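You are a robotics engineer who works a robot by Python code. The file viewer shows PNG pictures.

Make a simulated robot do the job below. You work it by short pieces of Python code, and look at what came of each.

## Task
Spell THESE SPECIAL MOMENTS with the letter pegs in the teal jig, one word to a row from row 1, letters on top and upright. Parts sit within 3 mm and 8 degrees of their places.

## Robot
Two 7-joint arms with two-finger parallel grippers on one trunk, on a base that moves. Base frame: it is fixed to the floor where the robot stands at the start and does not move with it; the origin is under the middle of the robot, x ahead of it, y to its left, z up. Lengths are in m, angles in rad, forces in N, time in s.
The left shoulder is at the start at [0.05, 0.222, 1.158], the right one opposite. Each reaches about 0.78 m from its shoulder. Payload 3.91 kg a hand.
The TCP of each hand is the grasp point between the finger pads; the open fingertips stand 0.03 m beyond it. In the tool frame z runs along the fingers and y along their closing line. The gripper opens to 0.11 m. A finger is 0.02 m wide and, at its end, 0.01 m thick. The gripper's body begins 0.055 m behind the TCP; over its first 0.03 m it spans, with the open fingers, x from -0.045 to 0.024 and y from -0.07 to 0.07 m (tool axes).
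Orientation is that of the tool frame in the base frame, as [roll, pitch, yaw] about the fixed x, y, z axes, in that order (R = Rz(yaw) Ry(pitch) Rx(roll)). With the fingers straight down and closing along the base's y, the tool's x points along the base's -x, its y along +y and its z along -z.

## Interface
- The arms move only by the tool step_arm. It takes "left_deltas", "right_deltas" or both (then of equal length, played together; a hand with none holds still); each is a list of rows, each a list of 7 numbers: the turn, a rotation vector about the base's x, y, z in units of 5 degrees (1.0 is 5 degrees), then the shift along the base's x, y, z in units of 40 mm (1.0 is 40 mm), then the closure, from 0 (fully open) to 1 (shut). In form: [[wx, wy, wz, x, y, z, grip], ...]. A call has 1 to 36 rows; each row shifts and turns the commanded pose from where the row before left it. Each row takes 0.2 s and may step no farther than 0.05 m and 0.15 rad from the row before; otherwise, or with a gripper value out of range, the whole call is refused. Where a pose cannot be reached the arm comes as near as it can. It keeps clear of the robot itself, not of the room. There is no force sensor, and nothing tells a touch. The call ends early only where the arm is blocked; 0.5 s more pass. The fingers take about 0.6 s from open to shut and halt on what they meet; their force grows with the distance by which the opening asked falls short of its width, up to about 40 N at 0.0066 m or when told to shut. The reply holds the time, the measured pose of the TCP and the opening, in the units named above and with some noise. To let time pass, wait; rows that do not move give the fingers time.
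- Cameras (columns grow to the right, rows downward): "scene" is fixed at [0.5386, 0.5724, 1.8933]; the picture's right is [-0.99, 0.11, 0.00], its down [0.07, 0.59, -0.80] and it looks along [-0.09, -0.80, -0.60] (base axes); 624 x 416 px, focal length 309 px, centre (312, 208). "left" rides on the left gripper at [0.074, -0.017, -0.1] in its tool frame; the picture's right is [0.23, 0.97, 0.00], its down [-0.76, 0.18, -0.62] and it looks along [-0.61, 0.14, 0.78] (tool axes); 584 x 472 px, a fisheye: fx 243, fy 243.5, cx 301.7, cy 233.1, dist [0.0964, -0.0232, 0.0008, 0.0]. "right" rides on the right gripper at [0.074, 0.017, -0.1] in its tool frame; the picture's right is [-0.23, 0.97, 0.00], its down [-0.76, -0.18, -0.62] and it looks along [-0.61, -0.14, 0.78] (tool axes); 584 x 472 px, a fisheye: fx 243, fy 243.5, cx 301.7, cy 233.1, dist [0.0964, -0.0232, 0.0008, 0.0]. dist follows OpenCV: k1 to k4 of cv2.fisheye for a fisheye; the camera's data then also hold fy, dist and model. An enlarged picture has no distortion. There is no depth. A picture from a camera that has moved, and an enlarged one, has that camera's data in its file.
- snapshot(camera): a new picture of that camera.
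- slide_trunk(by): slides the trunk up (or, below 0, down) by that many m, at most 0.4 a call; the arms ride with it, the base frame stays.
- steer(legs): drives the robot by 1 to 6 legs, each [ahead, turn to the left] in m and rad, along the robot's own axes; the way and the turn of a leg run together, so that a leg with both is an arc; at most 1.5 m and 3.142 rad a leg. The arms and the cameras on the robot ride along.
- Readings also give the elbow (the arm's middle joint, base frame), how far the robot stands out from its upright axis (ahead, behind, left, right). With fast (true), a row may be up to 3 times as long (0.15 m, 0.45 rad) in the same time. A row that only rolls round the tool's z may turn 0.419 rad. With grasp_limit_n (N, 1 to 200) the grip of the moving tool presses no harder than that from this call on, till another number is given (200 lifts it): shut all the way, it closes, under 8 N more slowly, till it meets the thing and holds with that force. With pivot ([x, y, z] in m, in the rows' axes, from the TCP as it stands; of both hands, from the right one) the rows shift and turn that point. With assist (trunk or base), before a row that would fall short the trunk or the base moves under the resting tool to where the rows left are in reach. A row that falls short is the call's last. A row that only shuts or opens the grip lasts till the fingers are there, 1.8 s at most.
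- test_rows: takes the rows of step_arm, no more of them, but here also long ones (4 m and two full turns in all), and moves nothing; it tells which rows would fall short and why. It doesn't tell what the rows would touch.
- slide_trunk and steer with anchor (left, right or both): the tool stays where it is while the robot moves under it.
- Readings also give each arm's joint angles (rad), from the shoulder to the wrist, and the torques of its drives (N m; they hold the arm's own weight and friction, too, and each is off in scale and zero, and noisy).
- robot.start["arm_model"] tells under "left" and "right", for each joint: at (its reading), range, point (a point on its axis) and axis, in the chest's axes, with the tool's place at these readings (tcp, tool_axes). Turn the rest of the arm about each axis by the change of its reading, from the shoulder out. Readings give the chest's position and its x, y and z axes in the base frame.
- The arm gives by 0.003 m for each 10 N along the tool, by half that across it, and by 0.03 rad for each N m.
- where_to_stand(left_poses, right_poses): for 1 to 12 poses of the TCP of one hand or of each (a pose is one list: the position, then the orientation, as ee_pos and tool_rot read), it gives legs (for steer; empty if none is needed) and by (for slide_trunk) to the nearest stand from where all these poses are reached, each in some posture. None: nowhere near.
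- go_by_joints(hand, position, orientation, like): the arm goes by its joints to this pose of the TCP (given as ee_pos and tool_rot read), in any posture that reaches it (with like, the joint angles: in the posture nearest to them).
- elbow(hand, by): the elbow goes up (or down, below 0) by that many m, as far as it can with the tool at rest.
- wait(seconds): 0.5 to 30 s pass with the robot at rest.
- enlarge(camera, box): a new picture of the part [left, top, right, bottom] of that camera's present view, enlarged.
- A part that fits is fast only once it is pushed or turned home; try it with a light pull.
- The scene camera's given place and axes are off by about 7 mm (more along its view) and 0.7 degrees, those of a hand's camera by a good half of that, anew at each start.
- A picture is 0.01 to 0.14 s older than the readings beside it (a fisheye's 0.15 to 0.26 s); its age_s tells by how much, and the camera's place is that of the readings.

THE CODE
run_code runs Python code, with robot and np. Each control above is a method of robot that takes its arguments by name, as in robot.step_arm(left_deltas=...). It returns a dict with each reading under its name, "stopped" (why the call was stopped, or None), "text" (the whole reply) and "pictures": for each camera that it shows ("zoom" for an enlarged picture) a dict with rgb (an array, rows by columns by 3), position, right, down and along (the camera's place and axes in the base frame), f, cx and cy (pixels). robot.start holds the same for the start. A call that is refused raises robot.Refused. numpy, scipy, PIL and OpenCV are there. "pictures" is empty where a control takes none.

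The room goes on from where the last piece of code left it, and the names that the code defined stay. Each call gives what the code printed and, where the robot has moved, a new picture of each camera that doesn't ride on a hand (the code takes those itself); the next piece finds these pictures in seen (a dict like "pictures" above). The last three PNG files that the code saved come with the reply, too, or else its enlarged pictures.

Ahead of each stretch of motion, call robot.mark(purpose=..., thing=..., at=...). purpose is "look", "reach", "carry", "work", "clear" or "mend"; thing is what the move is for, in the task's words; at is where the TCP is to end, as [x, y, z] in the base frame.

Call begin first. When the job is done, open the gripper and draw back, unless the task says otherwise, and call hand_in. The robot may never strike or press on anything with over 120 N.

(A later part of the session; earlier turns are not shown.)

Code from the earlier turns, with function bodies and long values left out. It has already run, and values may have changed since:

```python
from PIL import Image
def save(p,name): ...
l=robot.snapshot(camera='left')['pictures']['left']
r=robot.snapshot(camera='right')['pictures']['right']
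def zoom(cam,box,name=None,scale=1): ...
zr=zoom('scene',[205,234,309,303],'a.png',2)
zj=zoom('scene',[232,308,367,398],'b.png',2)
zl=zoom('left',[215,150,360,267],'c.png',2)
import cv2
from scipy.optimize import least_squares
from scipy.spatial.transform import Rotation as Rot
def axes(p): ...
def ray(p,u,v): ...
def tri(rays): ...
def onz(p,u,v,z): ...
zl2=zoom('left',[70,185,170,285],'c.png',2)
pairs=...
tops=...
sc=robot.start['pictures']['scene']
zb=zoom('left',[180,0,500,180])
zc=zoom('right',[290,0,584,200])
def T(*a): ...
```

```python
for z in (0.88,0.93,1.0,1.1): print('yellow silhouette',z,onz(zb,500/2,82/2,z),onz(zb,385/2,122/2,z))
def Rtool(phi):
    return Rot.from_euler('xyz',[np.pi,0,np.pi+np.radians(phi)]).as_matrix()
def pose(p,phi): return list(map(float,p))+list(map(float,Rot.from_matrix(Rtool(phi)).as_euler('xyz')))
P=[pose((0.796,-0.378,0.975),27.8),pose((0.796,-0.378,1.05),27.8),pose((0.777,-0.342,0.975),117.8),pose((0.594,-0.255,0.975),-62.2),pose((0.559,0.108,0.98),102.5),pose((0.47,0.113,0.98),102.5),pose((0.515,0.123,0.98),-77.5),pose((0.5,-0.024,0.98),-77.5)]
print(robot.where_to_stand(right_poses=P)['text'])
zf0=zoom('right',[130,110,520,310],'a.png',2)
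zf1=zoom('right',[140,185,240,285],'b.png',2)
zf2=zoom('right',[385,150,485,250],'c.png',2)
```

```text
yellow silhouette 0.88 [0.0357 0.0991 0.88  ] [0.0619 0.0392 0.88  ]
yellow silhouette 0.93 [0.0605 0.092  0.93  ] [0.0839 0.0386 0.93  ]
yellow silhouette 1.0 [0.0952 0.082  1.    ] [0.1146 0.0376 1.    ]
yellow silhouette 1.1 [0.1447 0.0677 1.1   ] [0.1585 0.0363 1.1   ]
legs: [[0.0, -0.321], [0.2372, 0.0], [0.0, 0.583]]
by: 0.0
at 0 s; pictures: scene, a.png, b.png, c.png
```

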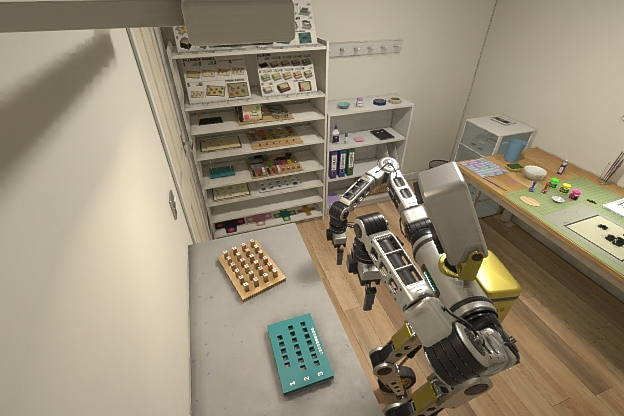

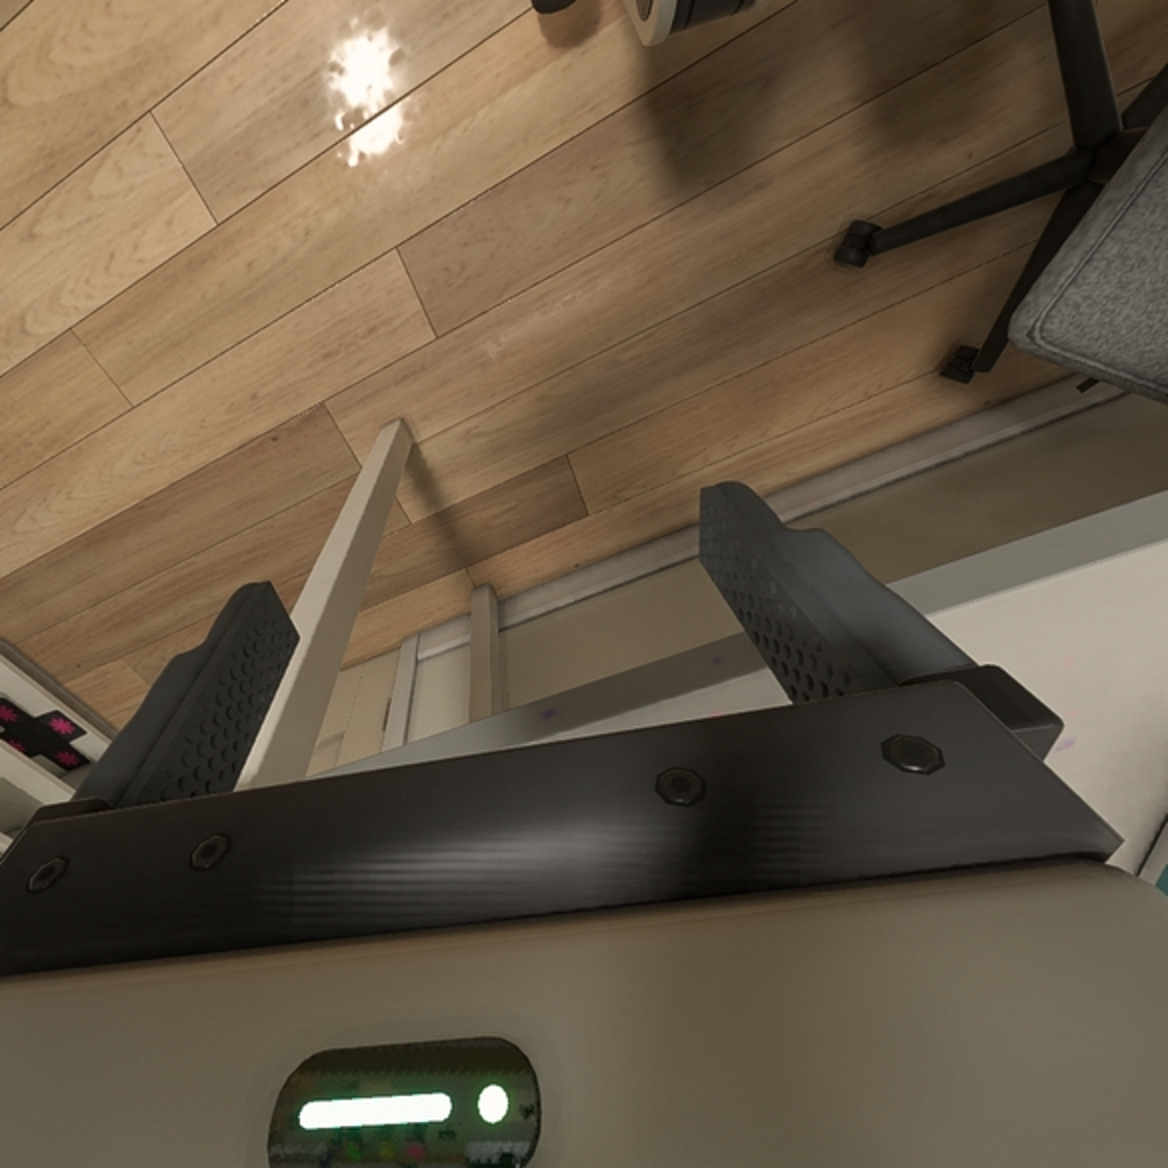

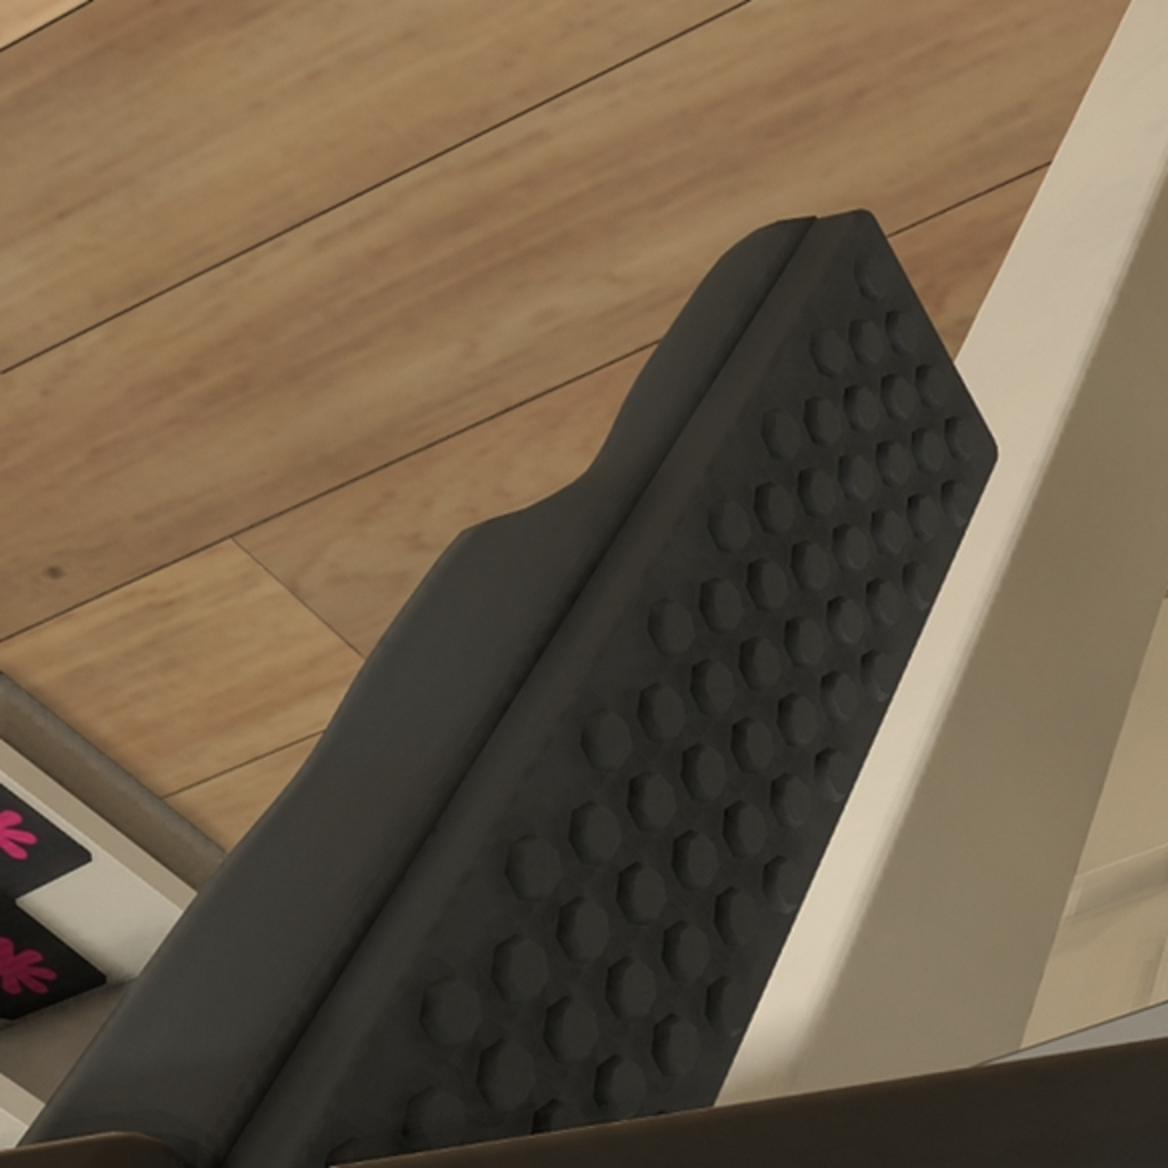

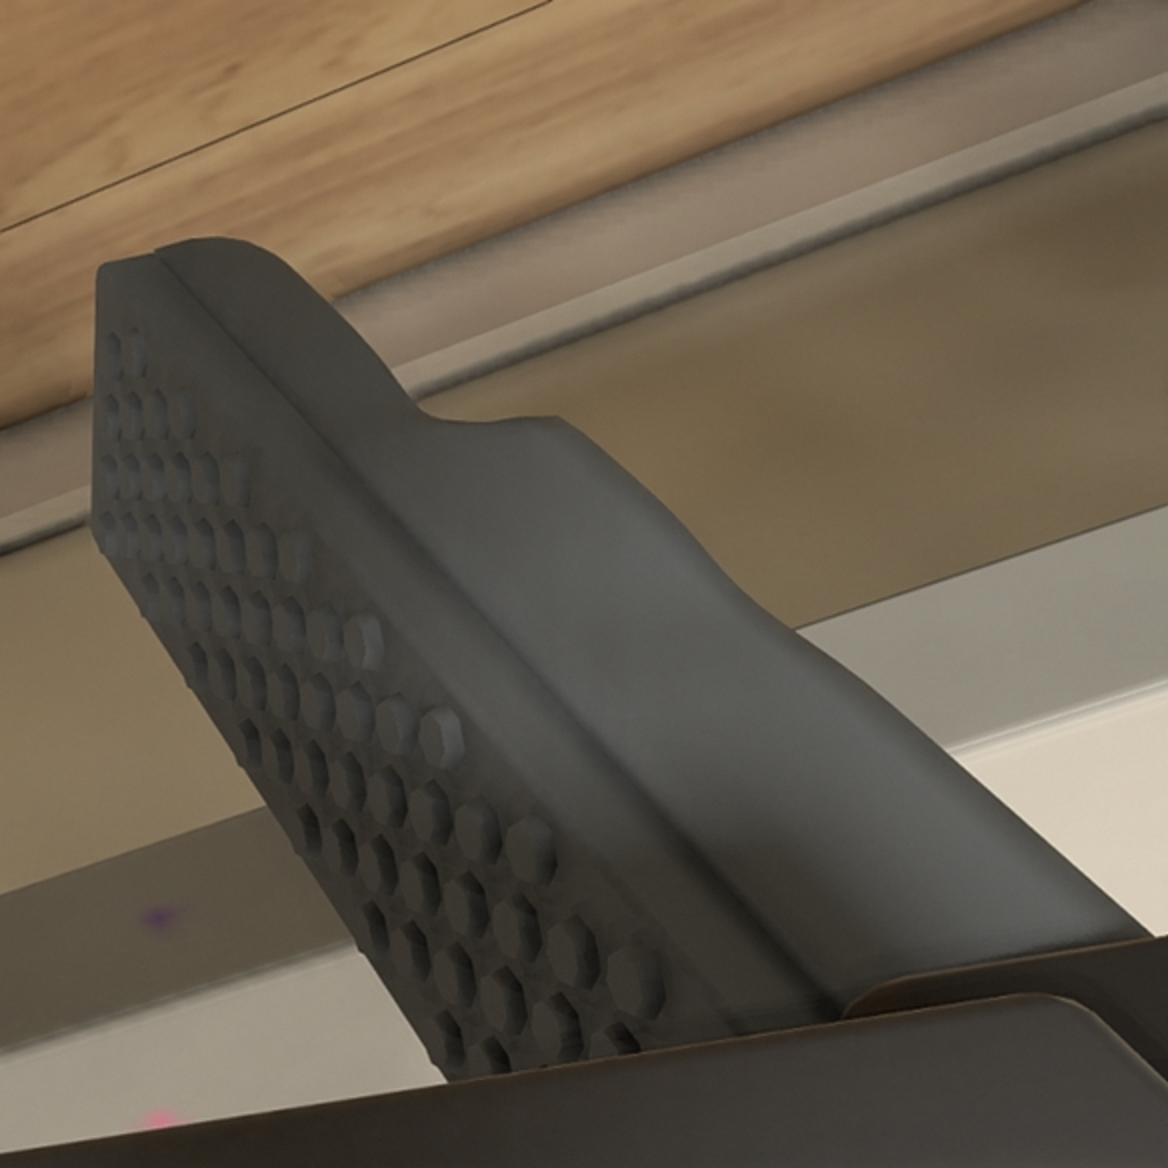

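```python
from scipy.spatial.transform import Slerp
def Rof(rpy): return Rot.from_euler('xyz',rpy).as_matrix()
def phi_of(R): return np.degrees(np.arctan2(-R[1,0],-R[0,0]))
def ease(n): 
    t=np.linspace(0,1,n+1); return t*t*(3-2*t)
def rows_from(ps,Rs,gs):
    rows=[]
    for i in range(1,len(ps)):
        w=Rot.from_matrix(Rs[i]@Rs[i-1].T).as_rotvec()
        rows.append([*map(float,np.degrees(w)/5),*map(float,(ps[i]-ps[i-1])/0.04),float(gs[i])])
    return rows
def line(p0,R0,p1,R1,g0,g1,n):
    s=ease(n); sl=Slerp([0,1],Rot.from_matrix([R0,R1]))
    return rows_from([np.array(p0)+(np.array(p1)-p0)*t for t in s],sl(s).as_matrix(),g0+(g1-g0)*s)
def grip(w): return 1-w/0.11
st=robot.start
RL1=Rot.from_euler('z',-75,degrees=True).as_matrix()@Rot.from_euler('y',-20,degrees=True).as_matrix()@Rtool(0)
print(RL1[:,2])
rl=line(np.array(st['left_ee_pos']),Rtool(0),[0.29,0.38,1.12],RL1,0,0,14)
rr=line(np.array(st['right_ee_pos']),Rtool(0),[0.326,-0.29,1.12],Rtool(5),0,grip(0.07),14)
print(robot.test_rows(left_deltas=rl,right_deltas=rr)['text'])
# finger tips in the tool frame by the given mount
Rt0=Rof(st['right_tool_rot'])
for z,uv,y in [(zf1,(868,210),-.055),(zf1,(998,455),-.055),(zf2,(98,265),.055),(zf2,(89,527),.055)]:
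    o,d=ray(z,uv[0]/2,uv[1]/2); d=Rt0.T@d; o=np.array([0.074,0.017,-0.1]); print(o+d*(0.03-o[2])/d[2])
print(Rt0.T@axes(r))
```

```text
[ 0.0885 -0.3304 -0.9397]
left hand would fall short: row 9, 10, 11, 12, 13, 14 (row 9: joint 7 at its end (1 is at the shoulder); short by 0.008 m and 0.035 rad; another posture of the arm reaches the last pose; with assist the robot looks for a place from which the rows are in reach)
[ 0.0142 -0.0558  0.03  ]
[-0.0055 -0.056   0.03  ]
[0.0139 0.0574 0.03  ]
[-0.005   0.0571  0.03  ]
[[-0.2276 -0.7619 -0.6064]
 [ 0.9737 -0.178  -0.1419]
 [ 0.0002 -0.6227  0.7824]]
at 0 s; pictures: scene
```

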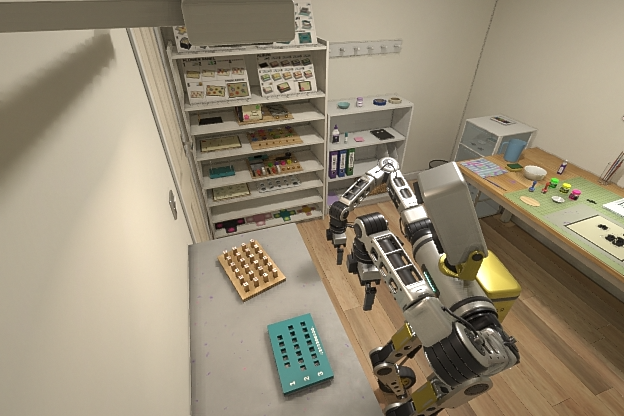

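```python
rl=line(np.array(st['left_ee_pos']),Rtool(0),[0.32,0.38,1.18],Rtool(0),0,0,12)
rr=line(np.array(st['right_ee_pos']),Rtool(0),[0.326,-0.29,1.12],Rtool(5),0,grip(0.07),12)
tr=robot.test_rows(left_deltas=rl,right_deltas=rr)['text']; print(tr)
if 'short' not in tr:
    robot.mark(purpose='reach',thing='letter peg T (hands raised and apart for the drive to the table)',at=[0.326,-0.29,1.12])
    res=robot.step_arm(left_deltas=rl,right_deltas=rr); print(res['text']); print(res['pictures'].keys())
    for k,v in res['pictures'].items(): print(k,{a:b for a,b in v.items() if a!='rgb'})
    s=robot.snapshot(camera='right')['pictures']['right']; save(s,'r.png'); print(s['position'],s['along'])
    s=robot.snapshot(camera='left')['pictures']['left']; save(s,'l.png');print(s['position'],s['along'])
```

```text
every row is in reach
t: 3.0
left_ee_pos: [0.319, 0.3783, 1.1798]
left_tool_rot: [-3.141, 0.001, 3.141]
left_width: 0.1099
left_joint angles: [2.773, 1.304, -2.185, 1.878, -1.117, 2.014, -2.557]
left_joint torques: [5.2, -8.02, 5.47, -1.65, 0.01, 0.01, 0.03]
left_elbow: [0.0951, 0.5068, 1.2399]
right_ee_pos: [0.3247, -0.291, 1.1177]
right_tool_rot: [-3.141, 0.003, -3.051]
right_width: 0.07
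right_joint angles: [-0.185, 2.138, 0.504, 2.115, 2.185, -1.499, 0.63]
right_joint torques: [5.54, 6.23, 3.84, -2.86, -0.03, 0.01, 0.0]
right_elbow: [0.0994, -0.4691, 1.3197]
left joints allow a turn about the tool's z of: [0.349, -5.585]
right joints allow a turn about the tool's z of: [2.618, -3.665]
trunk travel left (down, up): [-0.4, 0.082]
robot x, y, heading: [0.0004, -0.0011, 0.0]
stands out: [0.374, 0.293, 0.571, 0.542]
chest position: [-0.0001, 0.001, 1.1559]
chest axes: [[1.0, 0.0, -0.0001], [0.0, 1.0, 0.0], [0.0001, 0.0, 1.0]]
dict_keys([])
[ 0.2507 -0.2804  1.2205] [ 0.6189 -0.0847 -0.7808]
[0.246  0.3613 1.2824] [ 0.6066  0.141  -0.7824]
at 3 s; pictures: scene, r.png, l.png
```

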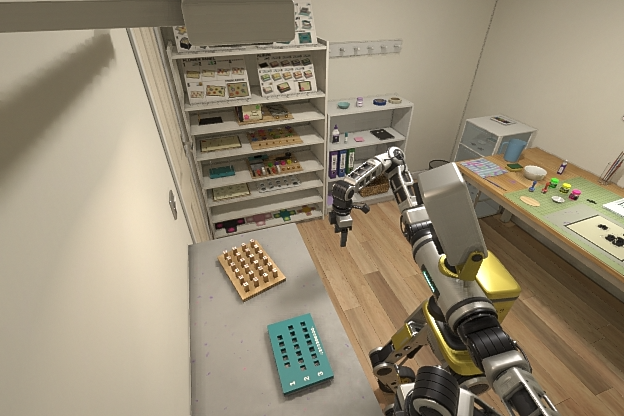

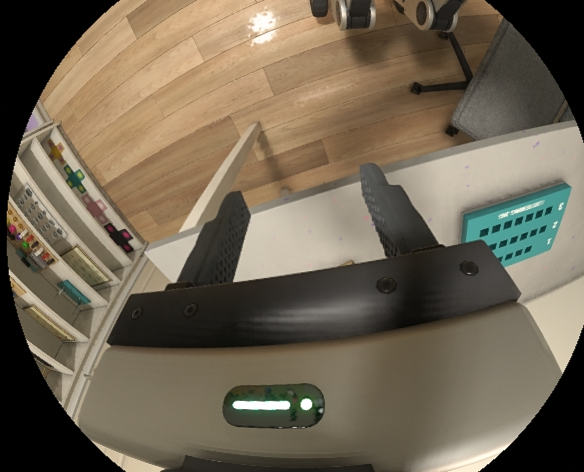

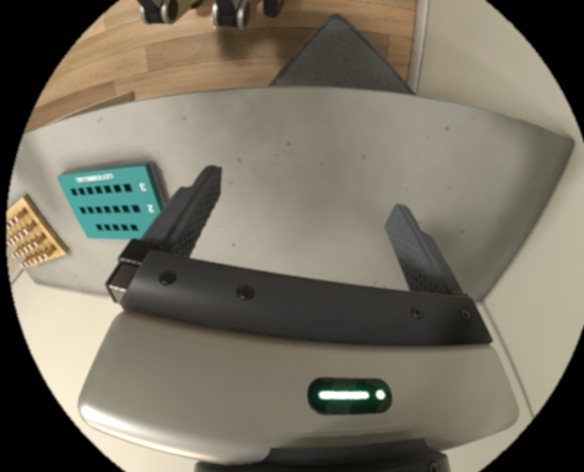

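```python
LOG=[]
def log(res,tag=''):
    s=robot.snapshot(camera='right')['pictures']['right']
    e={k:v for k,v in res.items() if k not in('pictures','text')}; e['cam']=s; e['tag']=tag; LOG.append(e); return e
log(res,'raised')
V={}
V['r1_jig']=zoom('right',[455,170,580,275])
V['r1_f']=zoom('right',[215,135,405,255])
V['l1_jig']=zoom('left',[50,140,175,255])
def endpose(legs,x=0.0004,y=-0.0011,h=0):
    for L,a in legs:
        c=L if abs(a)<1e-9 else 2*L/a*np.sin(a/2)
        x+=c*np.cos(h+a/2); y+=c*np.sin(h+a/2); h+=a
    return np.array([x,y,h])
f=lambda q:[[0.05,-q[0]],[q[1],0],[0.05,q[0]+0.262]]
q=least_squares(lambda q:endpose(f(q))[:2]-[0.215,-0.075],[0.4,0.12]).x
legs=[[round(float(a),4),round(float(b),4)] for a,b in f(q)]; print(legs,endpose(legs))
robot.mark(purpose='reach',thing='letter pegs and teal jig (drive to the stand that reaches both)',at=[0.605,-0.27,1.12])
res=robot.steer(legs=legs); print(res['text'])
e=log(res,'stand'); save(e['cam'],'r.png'); print(e['cam']['position'],e['cam']['along'])
save(robot.snapshot(camera='left')['pictures']['left'],'l.png')
```

```text
[[0.05, -0.4574], [0.1311, 0.0], [0.05, 0.7194]] [ 0.215 -0.075  0.262]
t: 7.7
left_ee_pos: [0.4254, 0.374, 1.1814]
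left_tool_rot: [-3.14, 0.0, -2.885]
left_width: 0.1099
left_joint angles: [2.77, 1.304, -2.18, 1.88, -1.117, 2.014, -2.555]
left_joint torques: [5.44, -8.21, 5.18, -1.83, 0.03, 0.06, -0.01]
left_elbow: [0.1779, 0.4363, 1.239]
right_ee_pos: [0.6009, -0.2728, 1.12]
right_tool_rot: [-3.142, -0.001, -2.794]
right_width: 0.07
right_joint angles: [-0.185, 2.14, 0.503, 2.117, 2.185, -1.499, 0.63]
right_joint torques: [6.51, 5.72, 3.92, -2.84, -0.06, -0.05, 0.01]
right_elbow: [0.4234, -0.4977, 1.319]
trunk travel left (down, up): [-0.398, 0.085]
robot x, y, heading: [0.2156, -0.0727, 0.255]
stands out: [0.373, 0.293, 0.571, 0.542]
chest position: [0.2126, -0.0729, 1.1556]
chest axes: [[0.9675, 0.2527, 0.0002], [-0.2527, 0.9675, 0.0], [-0.0002, -0.0001, 1.0]]
[ 0.5257 -0.281   1.2193] [ 0.6188  0.0728 -0.7822]
at 8 s; pictures: scene, r.png, l.png
```

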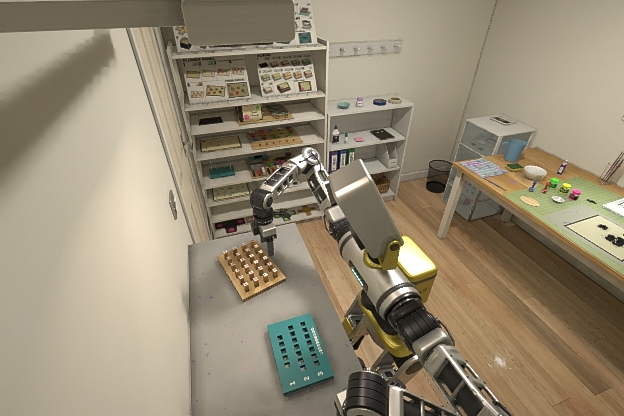

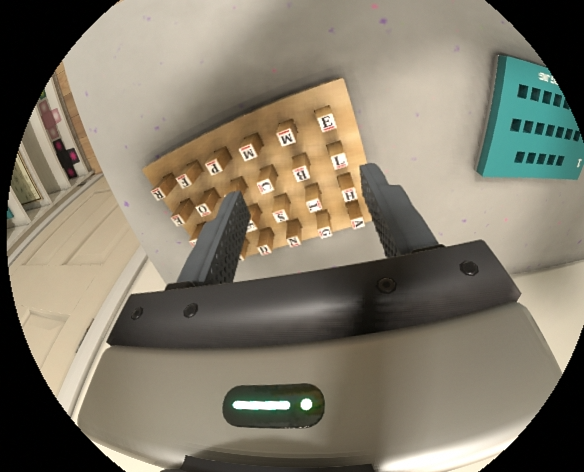

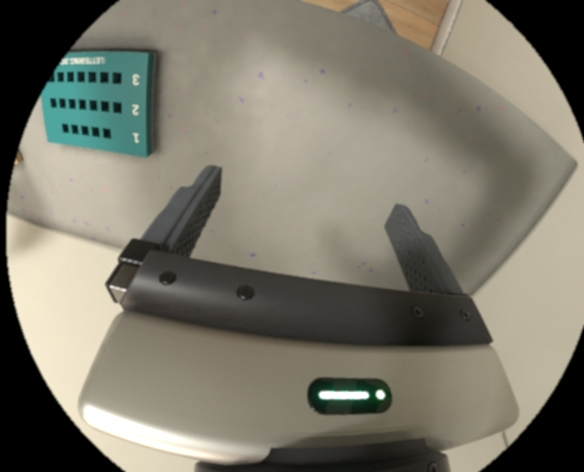

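```python
V['r2_rackA']=zoom('right',[265,85,375,195],'a.png',2)
V['r2_rackB']=zoom('right',[270,140,380,250],'b.png',2)
V['r2_rackC']=zoom('right',[140,120,270,250])
V['r2_rackD']=zoom('right',[200,120,320,260])
V['r2_jig']=zoom('right',[470,50,584,190],'c.png',2)
V['l2_jig']=zoom('left',[35,40,165,165])
V['r2_f']=zoom('right',[215,135,405,255])
for k,z in V.items(): print(k,z['f'],z['cx'],z['cy'],z['position'],z['along'])
```

```text
r1_jig 510.0 -357.4 328.9 [ 0.2507 -0.2804  1.2205] [ 0.6189 -0.0847 -0.7808]
r1_f 688.3 264.2 410.8 [ 0.2507 -0.2804  1.2205] [ 0.6189 -0.0847 -0.7808]
l1_jig 591.9 915.1 423.3 [0.246  0.3613 1.2824] [ 0.6066  0.141  -0.7824]
r2_rackA 1101.4 196.2 757.2 [ 0.5257 -0.281   1.2193] [ 0.6188  0.0728 -0.7822]
r2_rackB 1219.0 165.3 496.6 [ 0.5257 -0.281   1.2193] [ 0.6188  0.0728 -0.7822]
r2_rackC 873.1 698.5 501.6 [ 0.5257 -0.281   1.2193] [ 0.6188  0.0728 -0.7822]
r2_rackD 926.9 469.6 476.7 [ 0.5257 -0.281   1.2193] [ 0.6188  0.0728 -0.7822]
r2_jig 300.8 -61.2 644.9 [ 0.5257 -0.281   1.2193] [ 0.6188  0.0728 -0.7822]
l2_jig 318.3 682.5 682.5 [0.3578 0.3373 1.2823] [ 0.552   0.29   -0.7818]
r2_f 688.3 264.2 410.8 [ 0.5257 -0.281   1.2193] [ 0.6188  0.0728 -0.7822]
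at 8 s; pictures: a.png, b.png, c.png
```

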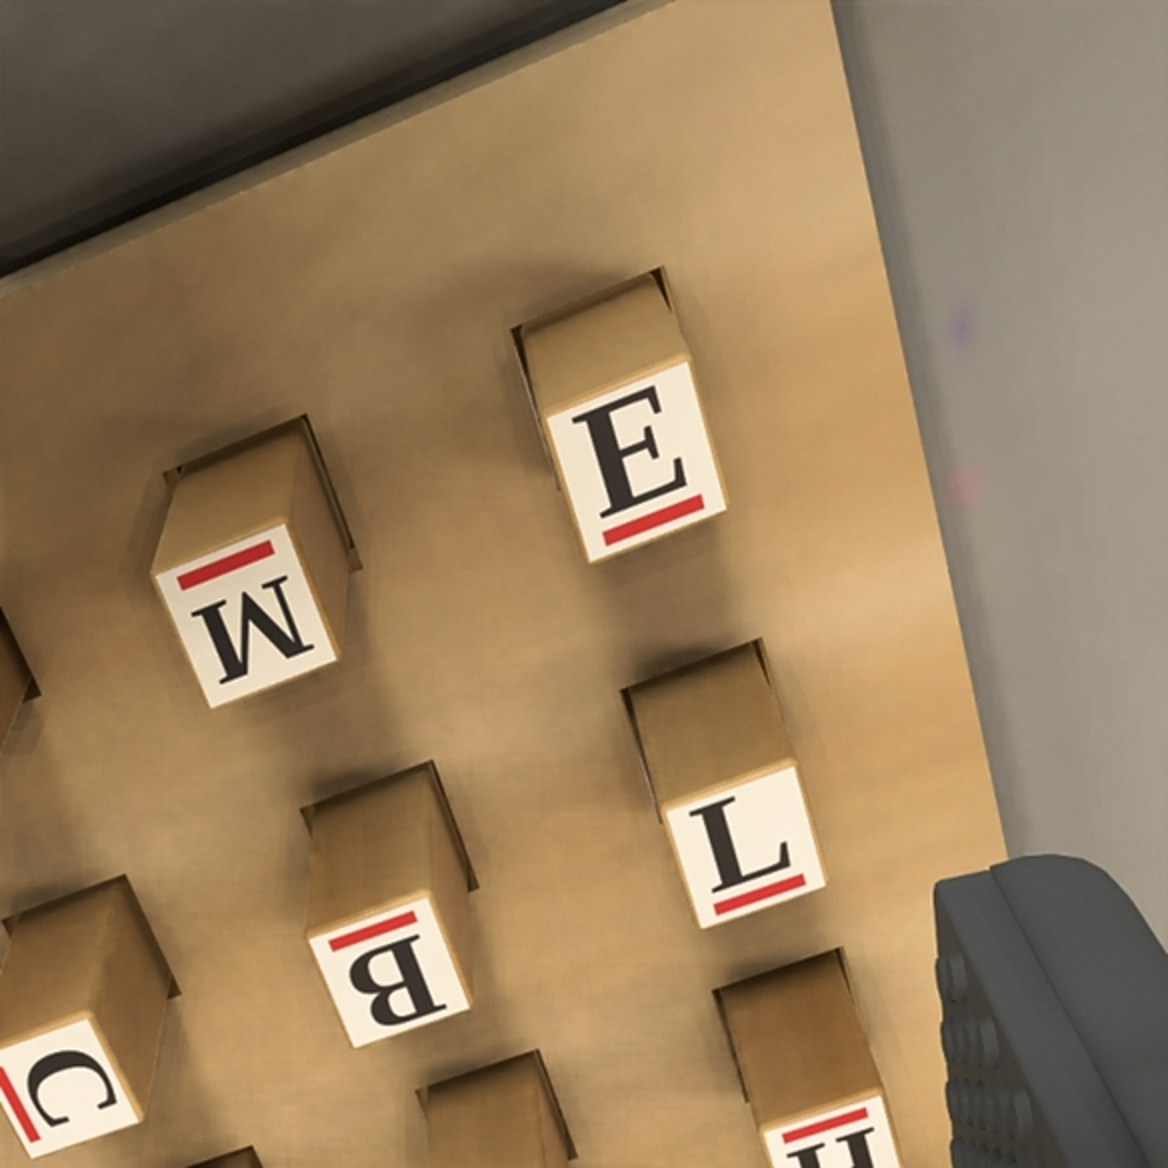

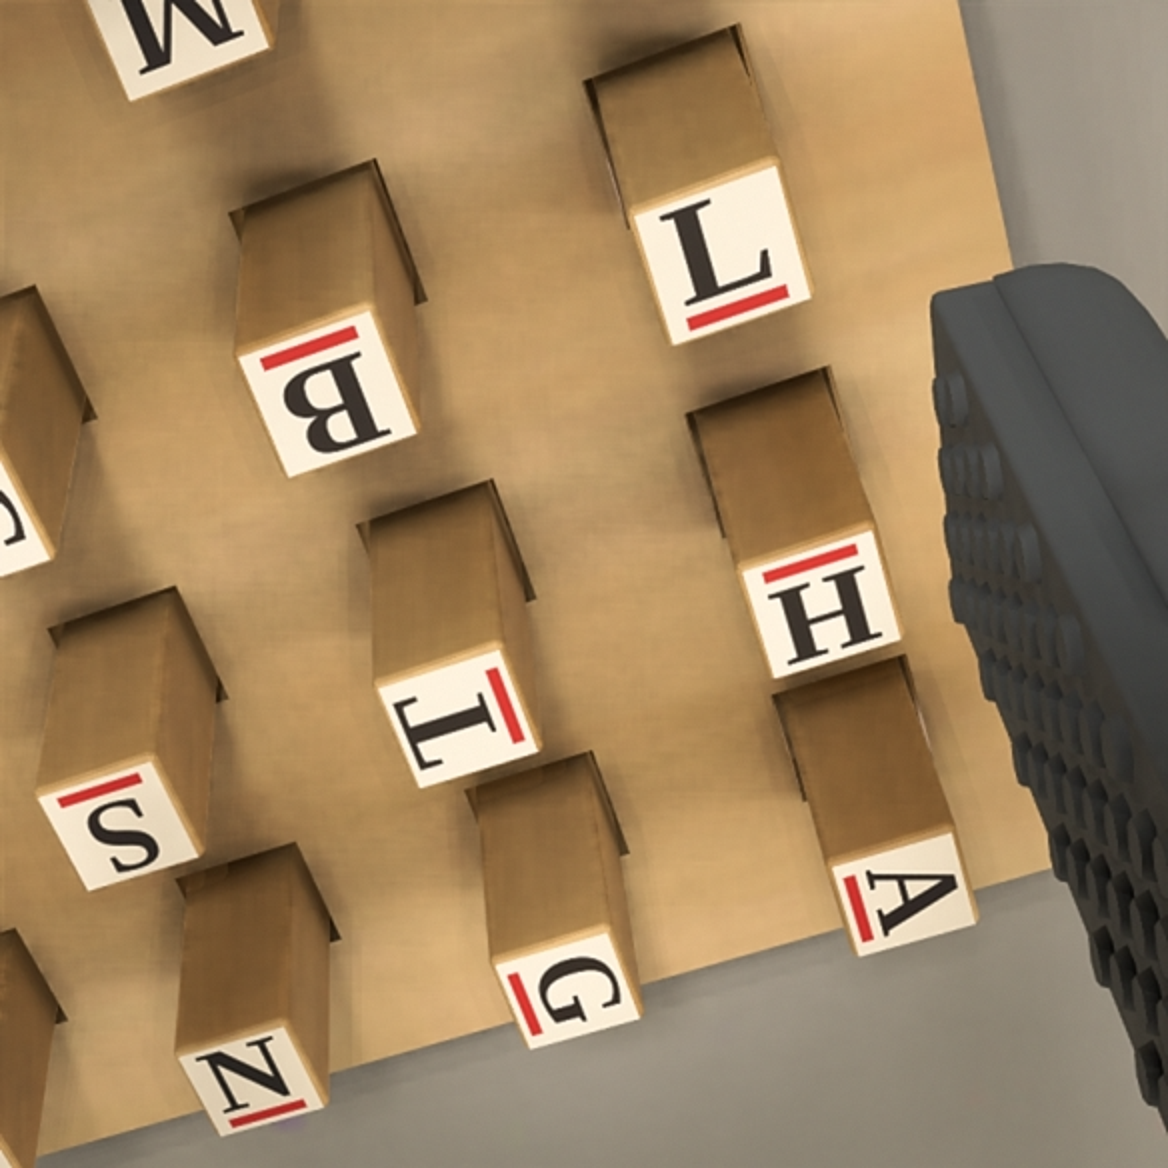

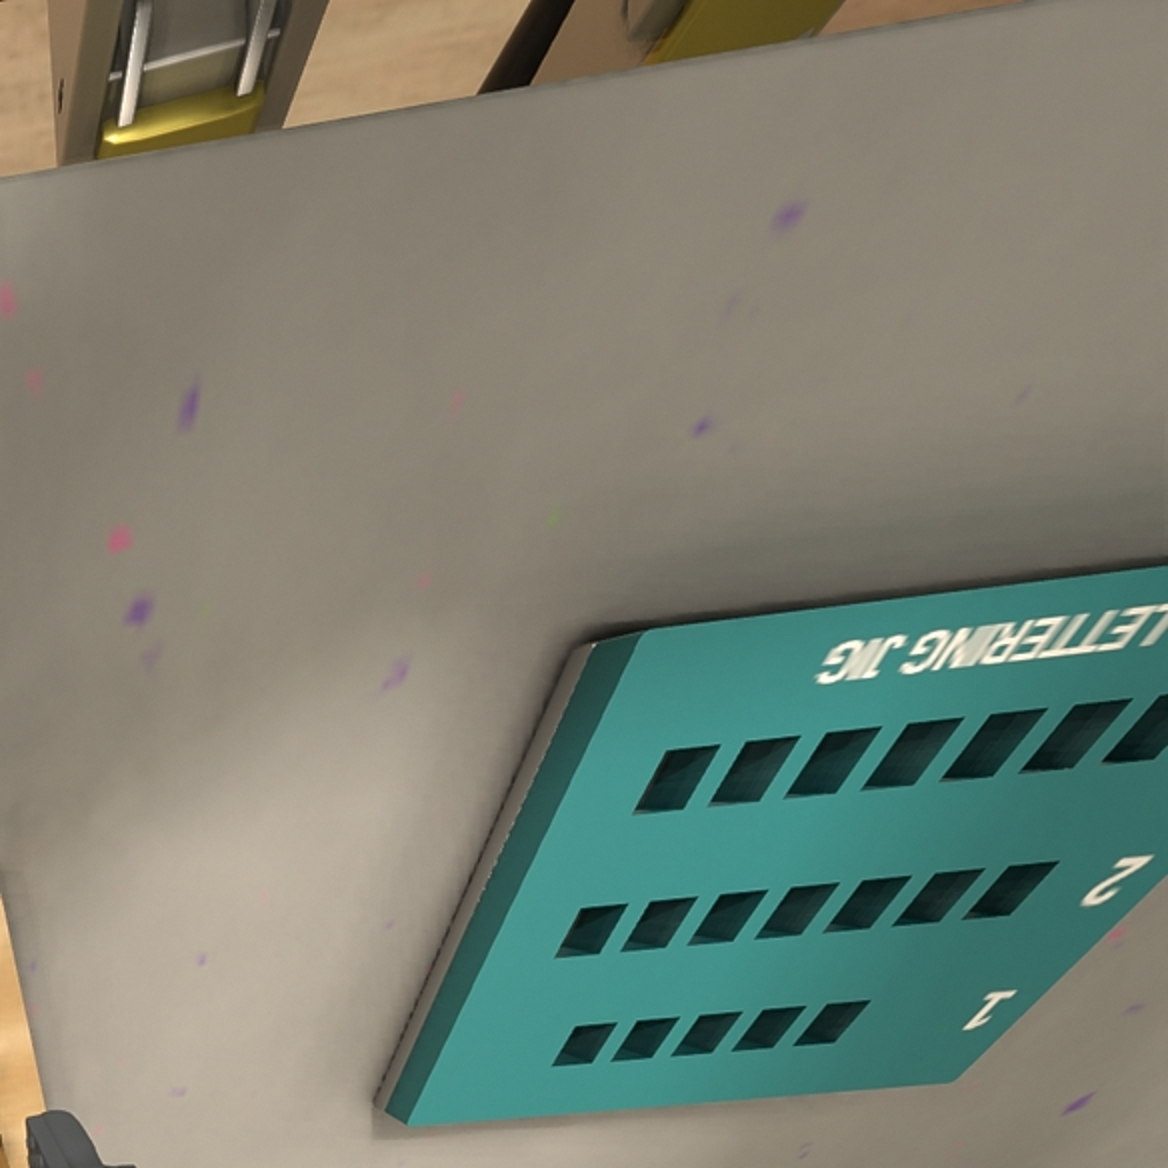

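```python
from scipy.ndimage import map_coordinates, gaussian_filter, gaussian_filter1d
def pcam(v,Xc):
    Xc=np.atleast_2d(Xc)
    if v.get('model')=='fisheye':
        rr=np.hypot(Xc[:,0],Xc[:,1]); th=np.arctan2(rr,Xc[:,2]); k=v['dist']
        td=th*(1+k[0]*th**2+k[1]*th**4+k[2]*th**6+k[3]*th**8)
        return np.c_[v['cx']+v['f']*td*Xc[:,0]/rr, v['cy']+v['fy']*td*Xc[:,1]/rr]
    return np.c_[v['cx']+v['f']*Xc[:,0]/Xc[:,2], v['cy']+v['f']*Xc[:,1]/Xc[:,2]]
def proj(v,X,cam=None):
    o,M=cam if cam is not None else (np.array(v['position']),axes(v))
    return pcam(v,(np.atleast_2d(X)-o)@M)
def samp(F,P): return map_coordinates(F,[P[...,1]-0.5,P[...,0]-0.5],order=1,mode='nearest')
def edge_pts(F,a,b,nrm,rng,n=14,t0=0.12,t1=0.88,sig=0.7):
    # F high on the inner side; nrm points outward; gives points of steepest fall
    ts=np.linspace(t0,t1,n); B=a+(b-a)*ts[:,None]
    s=np.arange(-rng,rng+.01,0.25)
    P=B[:,None,:]+s[None,:,None]*nrm
    v=samp(F,P); g=-gaussian_filter1d(v,sig*4,axis=1,order=1,mode='nearest')*4
    i=np.clip(g.argmax(1),1,len(s)-2); k=np.arange(n)
    y0,y1,y2=g[k,i-1],g[k,i],g[k,i+1]; den=y0-2*y1+y2
    off=np.where(den<0,0.5*(y0-y2)/np.where(den<0,den,-1),0)
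    return B+(s[i]+np.clip(off,-1,1)*0.25)[:,None]*nrm, y1
def fitline(P):
    w=np.ones(len(P),bool)
    for it in range(3):
        c=P[w].mean(0); d=np.linalg.svd(P[w]-c)[2][0]; n=np.array([-d[1],d[0]]); e=(P-c)@n
        w=np.abs(e)<max(0.25,2.5*np.median(np.abs(e)))
    return n,n@c,np.sqrt(np.mean(np.minimum(e**2,4)))
def refine_quad(F,Q,rngs=(3,1.75)):
    Q=np.array(Q,float)
    for rng in rngs:
        c=Q.mean(0); Ls=[];es=[];gs=[]
        for i in range(4):
            a,b=Q[i],Q[(i+1)%4]; d=(b-a)/np.linalg.norm(b-a); n=np.array([-d[1],d[0]])
            if n@((a+b)/2-c)<0: n=-n
            P,g=edge_pts(F,a,b,n,rng); nn,k,e=fitline(P); Ls.append((nn,k)); es.append(e); gs.append(np.median(g))
        Q=np.array([np.linalg.solve([Ls[i-1][0],Ls[i][0]],[Ls[i-1][1],Ls[i][1]]) for i in range(4)])
    return Q,max(es),min(gs)
def blobs(mask,amin,amax):
    cs,_=cv2.findContours(mask.astype(np.uint8),cv2.RETR_LIST,cv2.CHAIN_APPROX_NONE); out=[]
    H,W=mask.shape
    for c in cs:
        h=cv2.convexHull(c); A=cv2.contourArea(h)
        if not amin<A<amax: continue
        x,y,w,hh=cv2.boundingRect(c)
        if x<3 or y<3 or x+w>W-3 or y+hh>H-3: continue
        for ep in (0.02,0.03,0.045,0.06):
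            q=cv2.approxPolyDP(h,ep*cv2.arcLength(h,True),True)
            if len(q)==4: break
        if len(q)==4 and cv2.contourArea(q)>0.82*A: out.append(q[:,0,:]+0.5)
    return out
def area(Q): return cv2.contourArea(np.array(Q,np.float32))
def match(pred,quads,F,tol,emax=0.45,atol=0.3):
    # pred: dict id->4x2 ; returns id->refined corners in the predicted order
    out={}
    for k,P in pred.items():
        c=P.mean(0); A=area(P); best=None
        for q in quads:
            d=np.linalg.norm(q.mean(0)-c)
            if d<tol*np.sqrt(A) and abs(area(q)/A-1)<atol and (best is None or area(q)>area(best)): best=q
        if best is None: continue
        cands=[np.roll(qq,s,0) for qq in (best,best[::-1]) for s in range(4)]
        q=min(cands,key=lambda q:np.sum((q-q.mean(0)-(P-c))**2))
        try: Q,e,g=refine_quad(F,q)
        except Exception: continue
        if e<emax and np.abs(Q-Q.mean(0)-(P-c)).max()<max(2.5,0.13*np.sqrt(A)): out[k]=Q
    return out
SQ=np.array([[1,1],[1,-1],[-1,-1],[-1,1]])*0.5
def rz(a): return Rot.from_euler('z',a,degrees=True).as_matrix()
def square(c,yaw,w): return np.array(c)+np.c_[SQ*w,np.zeros(4)]@rz(yaw).T
# jig: x,y,z,yaw,pitch along row,pitch of rows,hole ; origin at middle hole of row 2
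JIG=np.array([0.5275,0.053,0.957,12.5,0.0235,0.0445,0.016])
HOLES=[(0,j) for j in range(5)]+[(1,j) for j in range(7)]+[(2,j) for j in range(7)]
def hole_local(k,J): 
    i,j=k; return np.array([(1-i)*J[5],((2 if i==0 else 3)-j)*J[4],0])
def hole_c(k,J=None):
    J=JIG if J is None else J; return J[:3]+rz(J[3])@hole_local(k,J)
def hole_sq(k,J=None):
    J=JIG if J is None else J; return square(hole_c(k,J),J[3],J[6])
RACK=np.array([0.694,-0.317,0.980,27.8,0.0405,0.0405,0.013])
PEGS=[(i,j) for i in range(6) for j in range(4)]
def peg_c(k,K=None):
    K=RACK if K is None else K; return K[:3]+rz(K[3])@np.array([(1.5-k[1])*K[5],(k[0]-2.5)*K[4],0])
def peg_sq(k,K=None):
    K=RACK if K is None else K; return square(peg_c(k,K),K[3],K[6])
def Fhole(v): 
    a=v['rgb'].astype(float); return -(a[...,1]-a[...,0])
def Flab(v): return v['rgb'][...,2].astype(float)
def hole_quads(v):
    F=Fhole(v); top=np.percentile(-F[-F>30],70) if (-F>30).sum()>500 else 70
    return blobs(gaussian_filter(F,0.7)>-0.62*top,80,90000),F
def lab_quads(v):
    a=v['rgb'].astype(float); F=Flab(v); hi=np.percentile(F,99.7)
    return blobs((F>0.80*hi),80,90000),F
def detect(v,kind,cam=None,ids=None,tol=0.8):
    if kind=='jig': quads,F=hole_quads(v); pred={k:proj(v,hole_sq(k),cam) for k in (ids or HOLES)}
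    else: quads,F=lab_quads(v); pred={k:proj(v,peg_sq(k),cam) for k in (ids or PEGS)}
    # common shift first
    ds=[]
    for k,P in pred.items():
        if quads:
            q=min(quads,key=lambda q:np.linalg.norm(q.mean(0)-P.mean(0))); d=q.mean(0)-P.mean(0)
            if np.linalg.norm(d)<tol*np.sqrt(area(P)) and abs(area(q)/area(P)-1)<0.35: ds.append(d)
    sh=np.median(ds,0) if ds else 0
    return match({k:P+sh for k,P in pred.items()},quads,F,0.4),sh
def draw(v,sets,name=None,scale=2):
    im=cv2.resize(v['rgb'],None,fx=scale,fy=scale,interpolation=cv2.INTER_CUBIC)
    for Qs,col in sets:
        for Q in Qs:
            Q=np.array(Q)
            if np.abs(Q).max()>1e4: continue
            cv2.polylines(im,[np.round((Q*scale-0.5)*16).astype(np.int32)],True,col,1,cv2.LINE_AA,4)
    if name: Image.fromarray(im).save(name)
    return im
V['s_rack']=zr;V['s_jig']=zj;V['l0_jig']=zl;V['l0_rack']=zl2
D={};ims=[]
for k,v in V.items():
    kind='jig' if 'jig' in k else 'rack' if 'rack' in k else None
    if not kind: continue
    D[k],sh=detect(v,kind); print(k,len(D[k]),sh)
    im=draw(v,[(D[k].values(),(255,0,255)),([proj(v,hole_sq(h)) for h in HOLES] if kind=='jig' else [proj(v,peg_sq(h)) for h in PEGS],(0,0,255))],scale=1)
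    c=np.zeros((584,624,3),np.uint8); c[:im.shape[0],:im.shape[1]]=im; ims.append(c)
while len(ims)%3: ims.append(ims[0]*0)
Image.fromarray(np.vstack([np.hstack(ims[i:i+3]) for i in (0,3)])).save('a.png')
Image.fromarray(np.vstack([np.hstack(ims[i:i+3]) for i in (6,9)])).save('b.png')
```

```text
r1_jig 15 [16.2728 -1.5471]
l1_jig 19 [-3.9905 -1.2306]
r2_rackA 0 0
r2_rackB 3 [ 17.0324 -25.4173]
r2_rackC 0 [  1.0399 -24.262 ]
r2_rackD 4 [ 10.3784 -19.5523]
r2_jig 16 [ -6.5345 -15.1862]
l2_jig 18 [-10.9499 -10.2036]
s_rack 18 [-1.1637 -0.9523]
s_jig 19 [-4.2962 -2.8956]
l0_jig 19 [ 7.6078 -3.8475]
l0_rack 1 [4.8478 0.1116]
at 8 s; pictures: a.png, b.png
```

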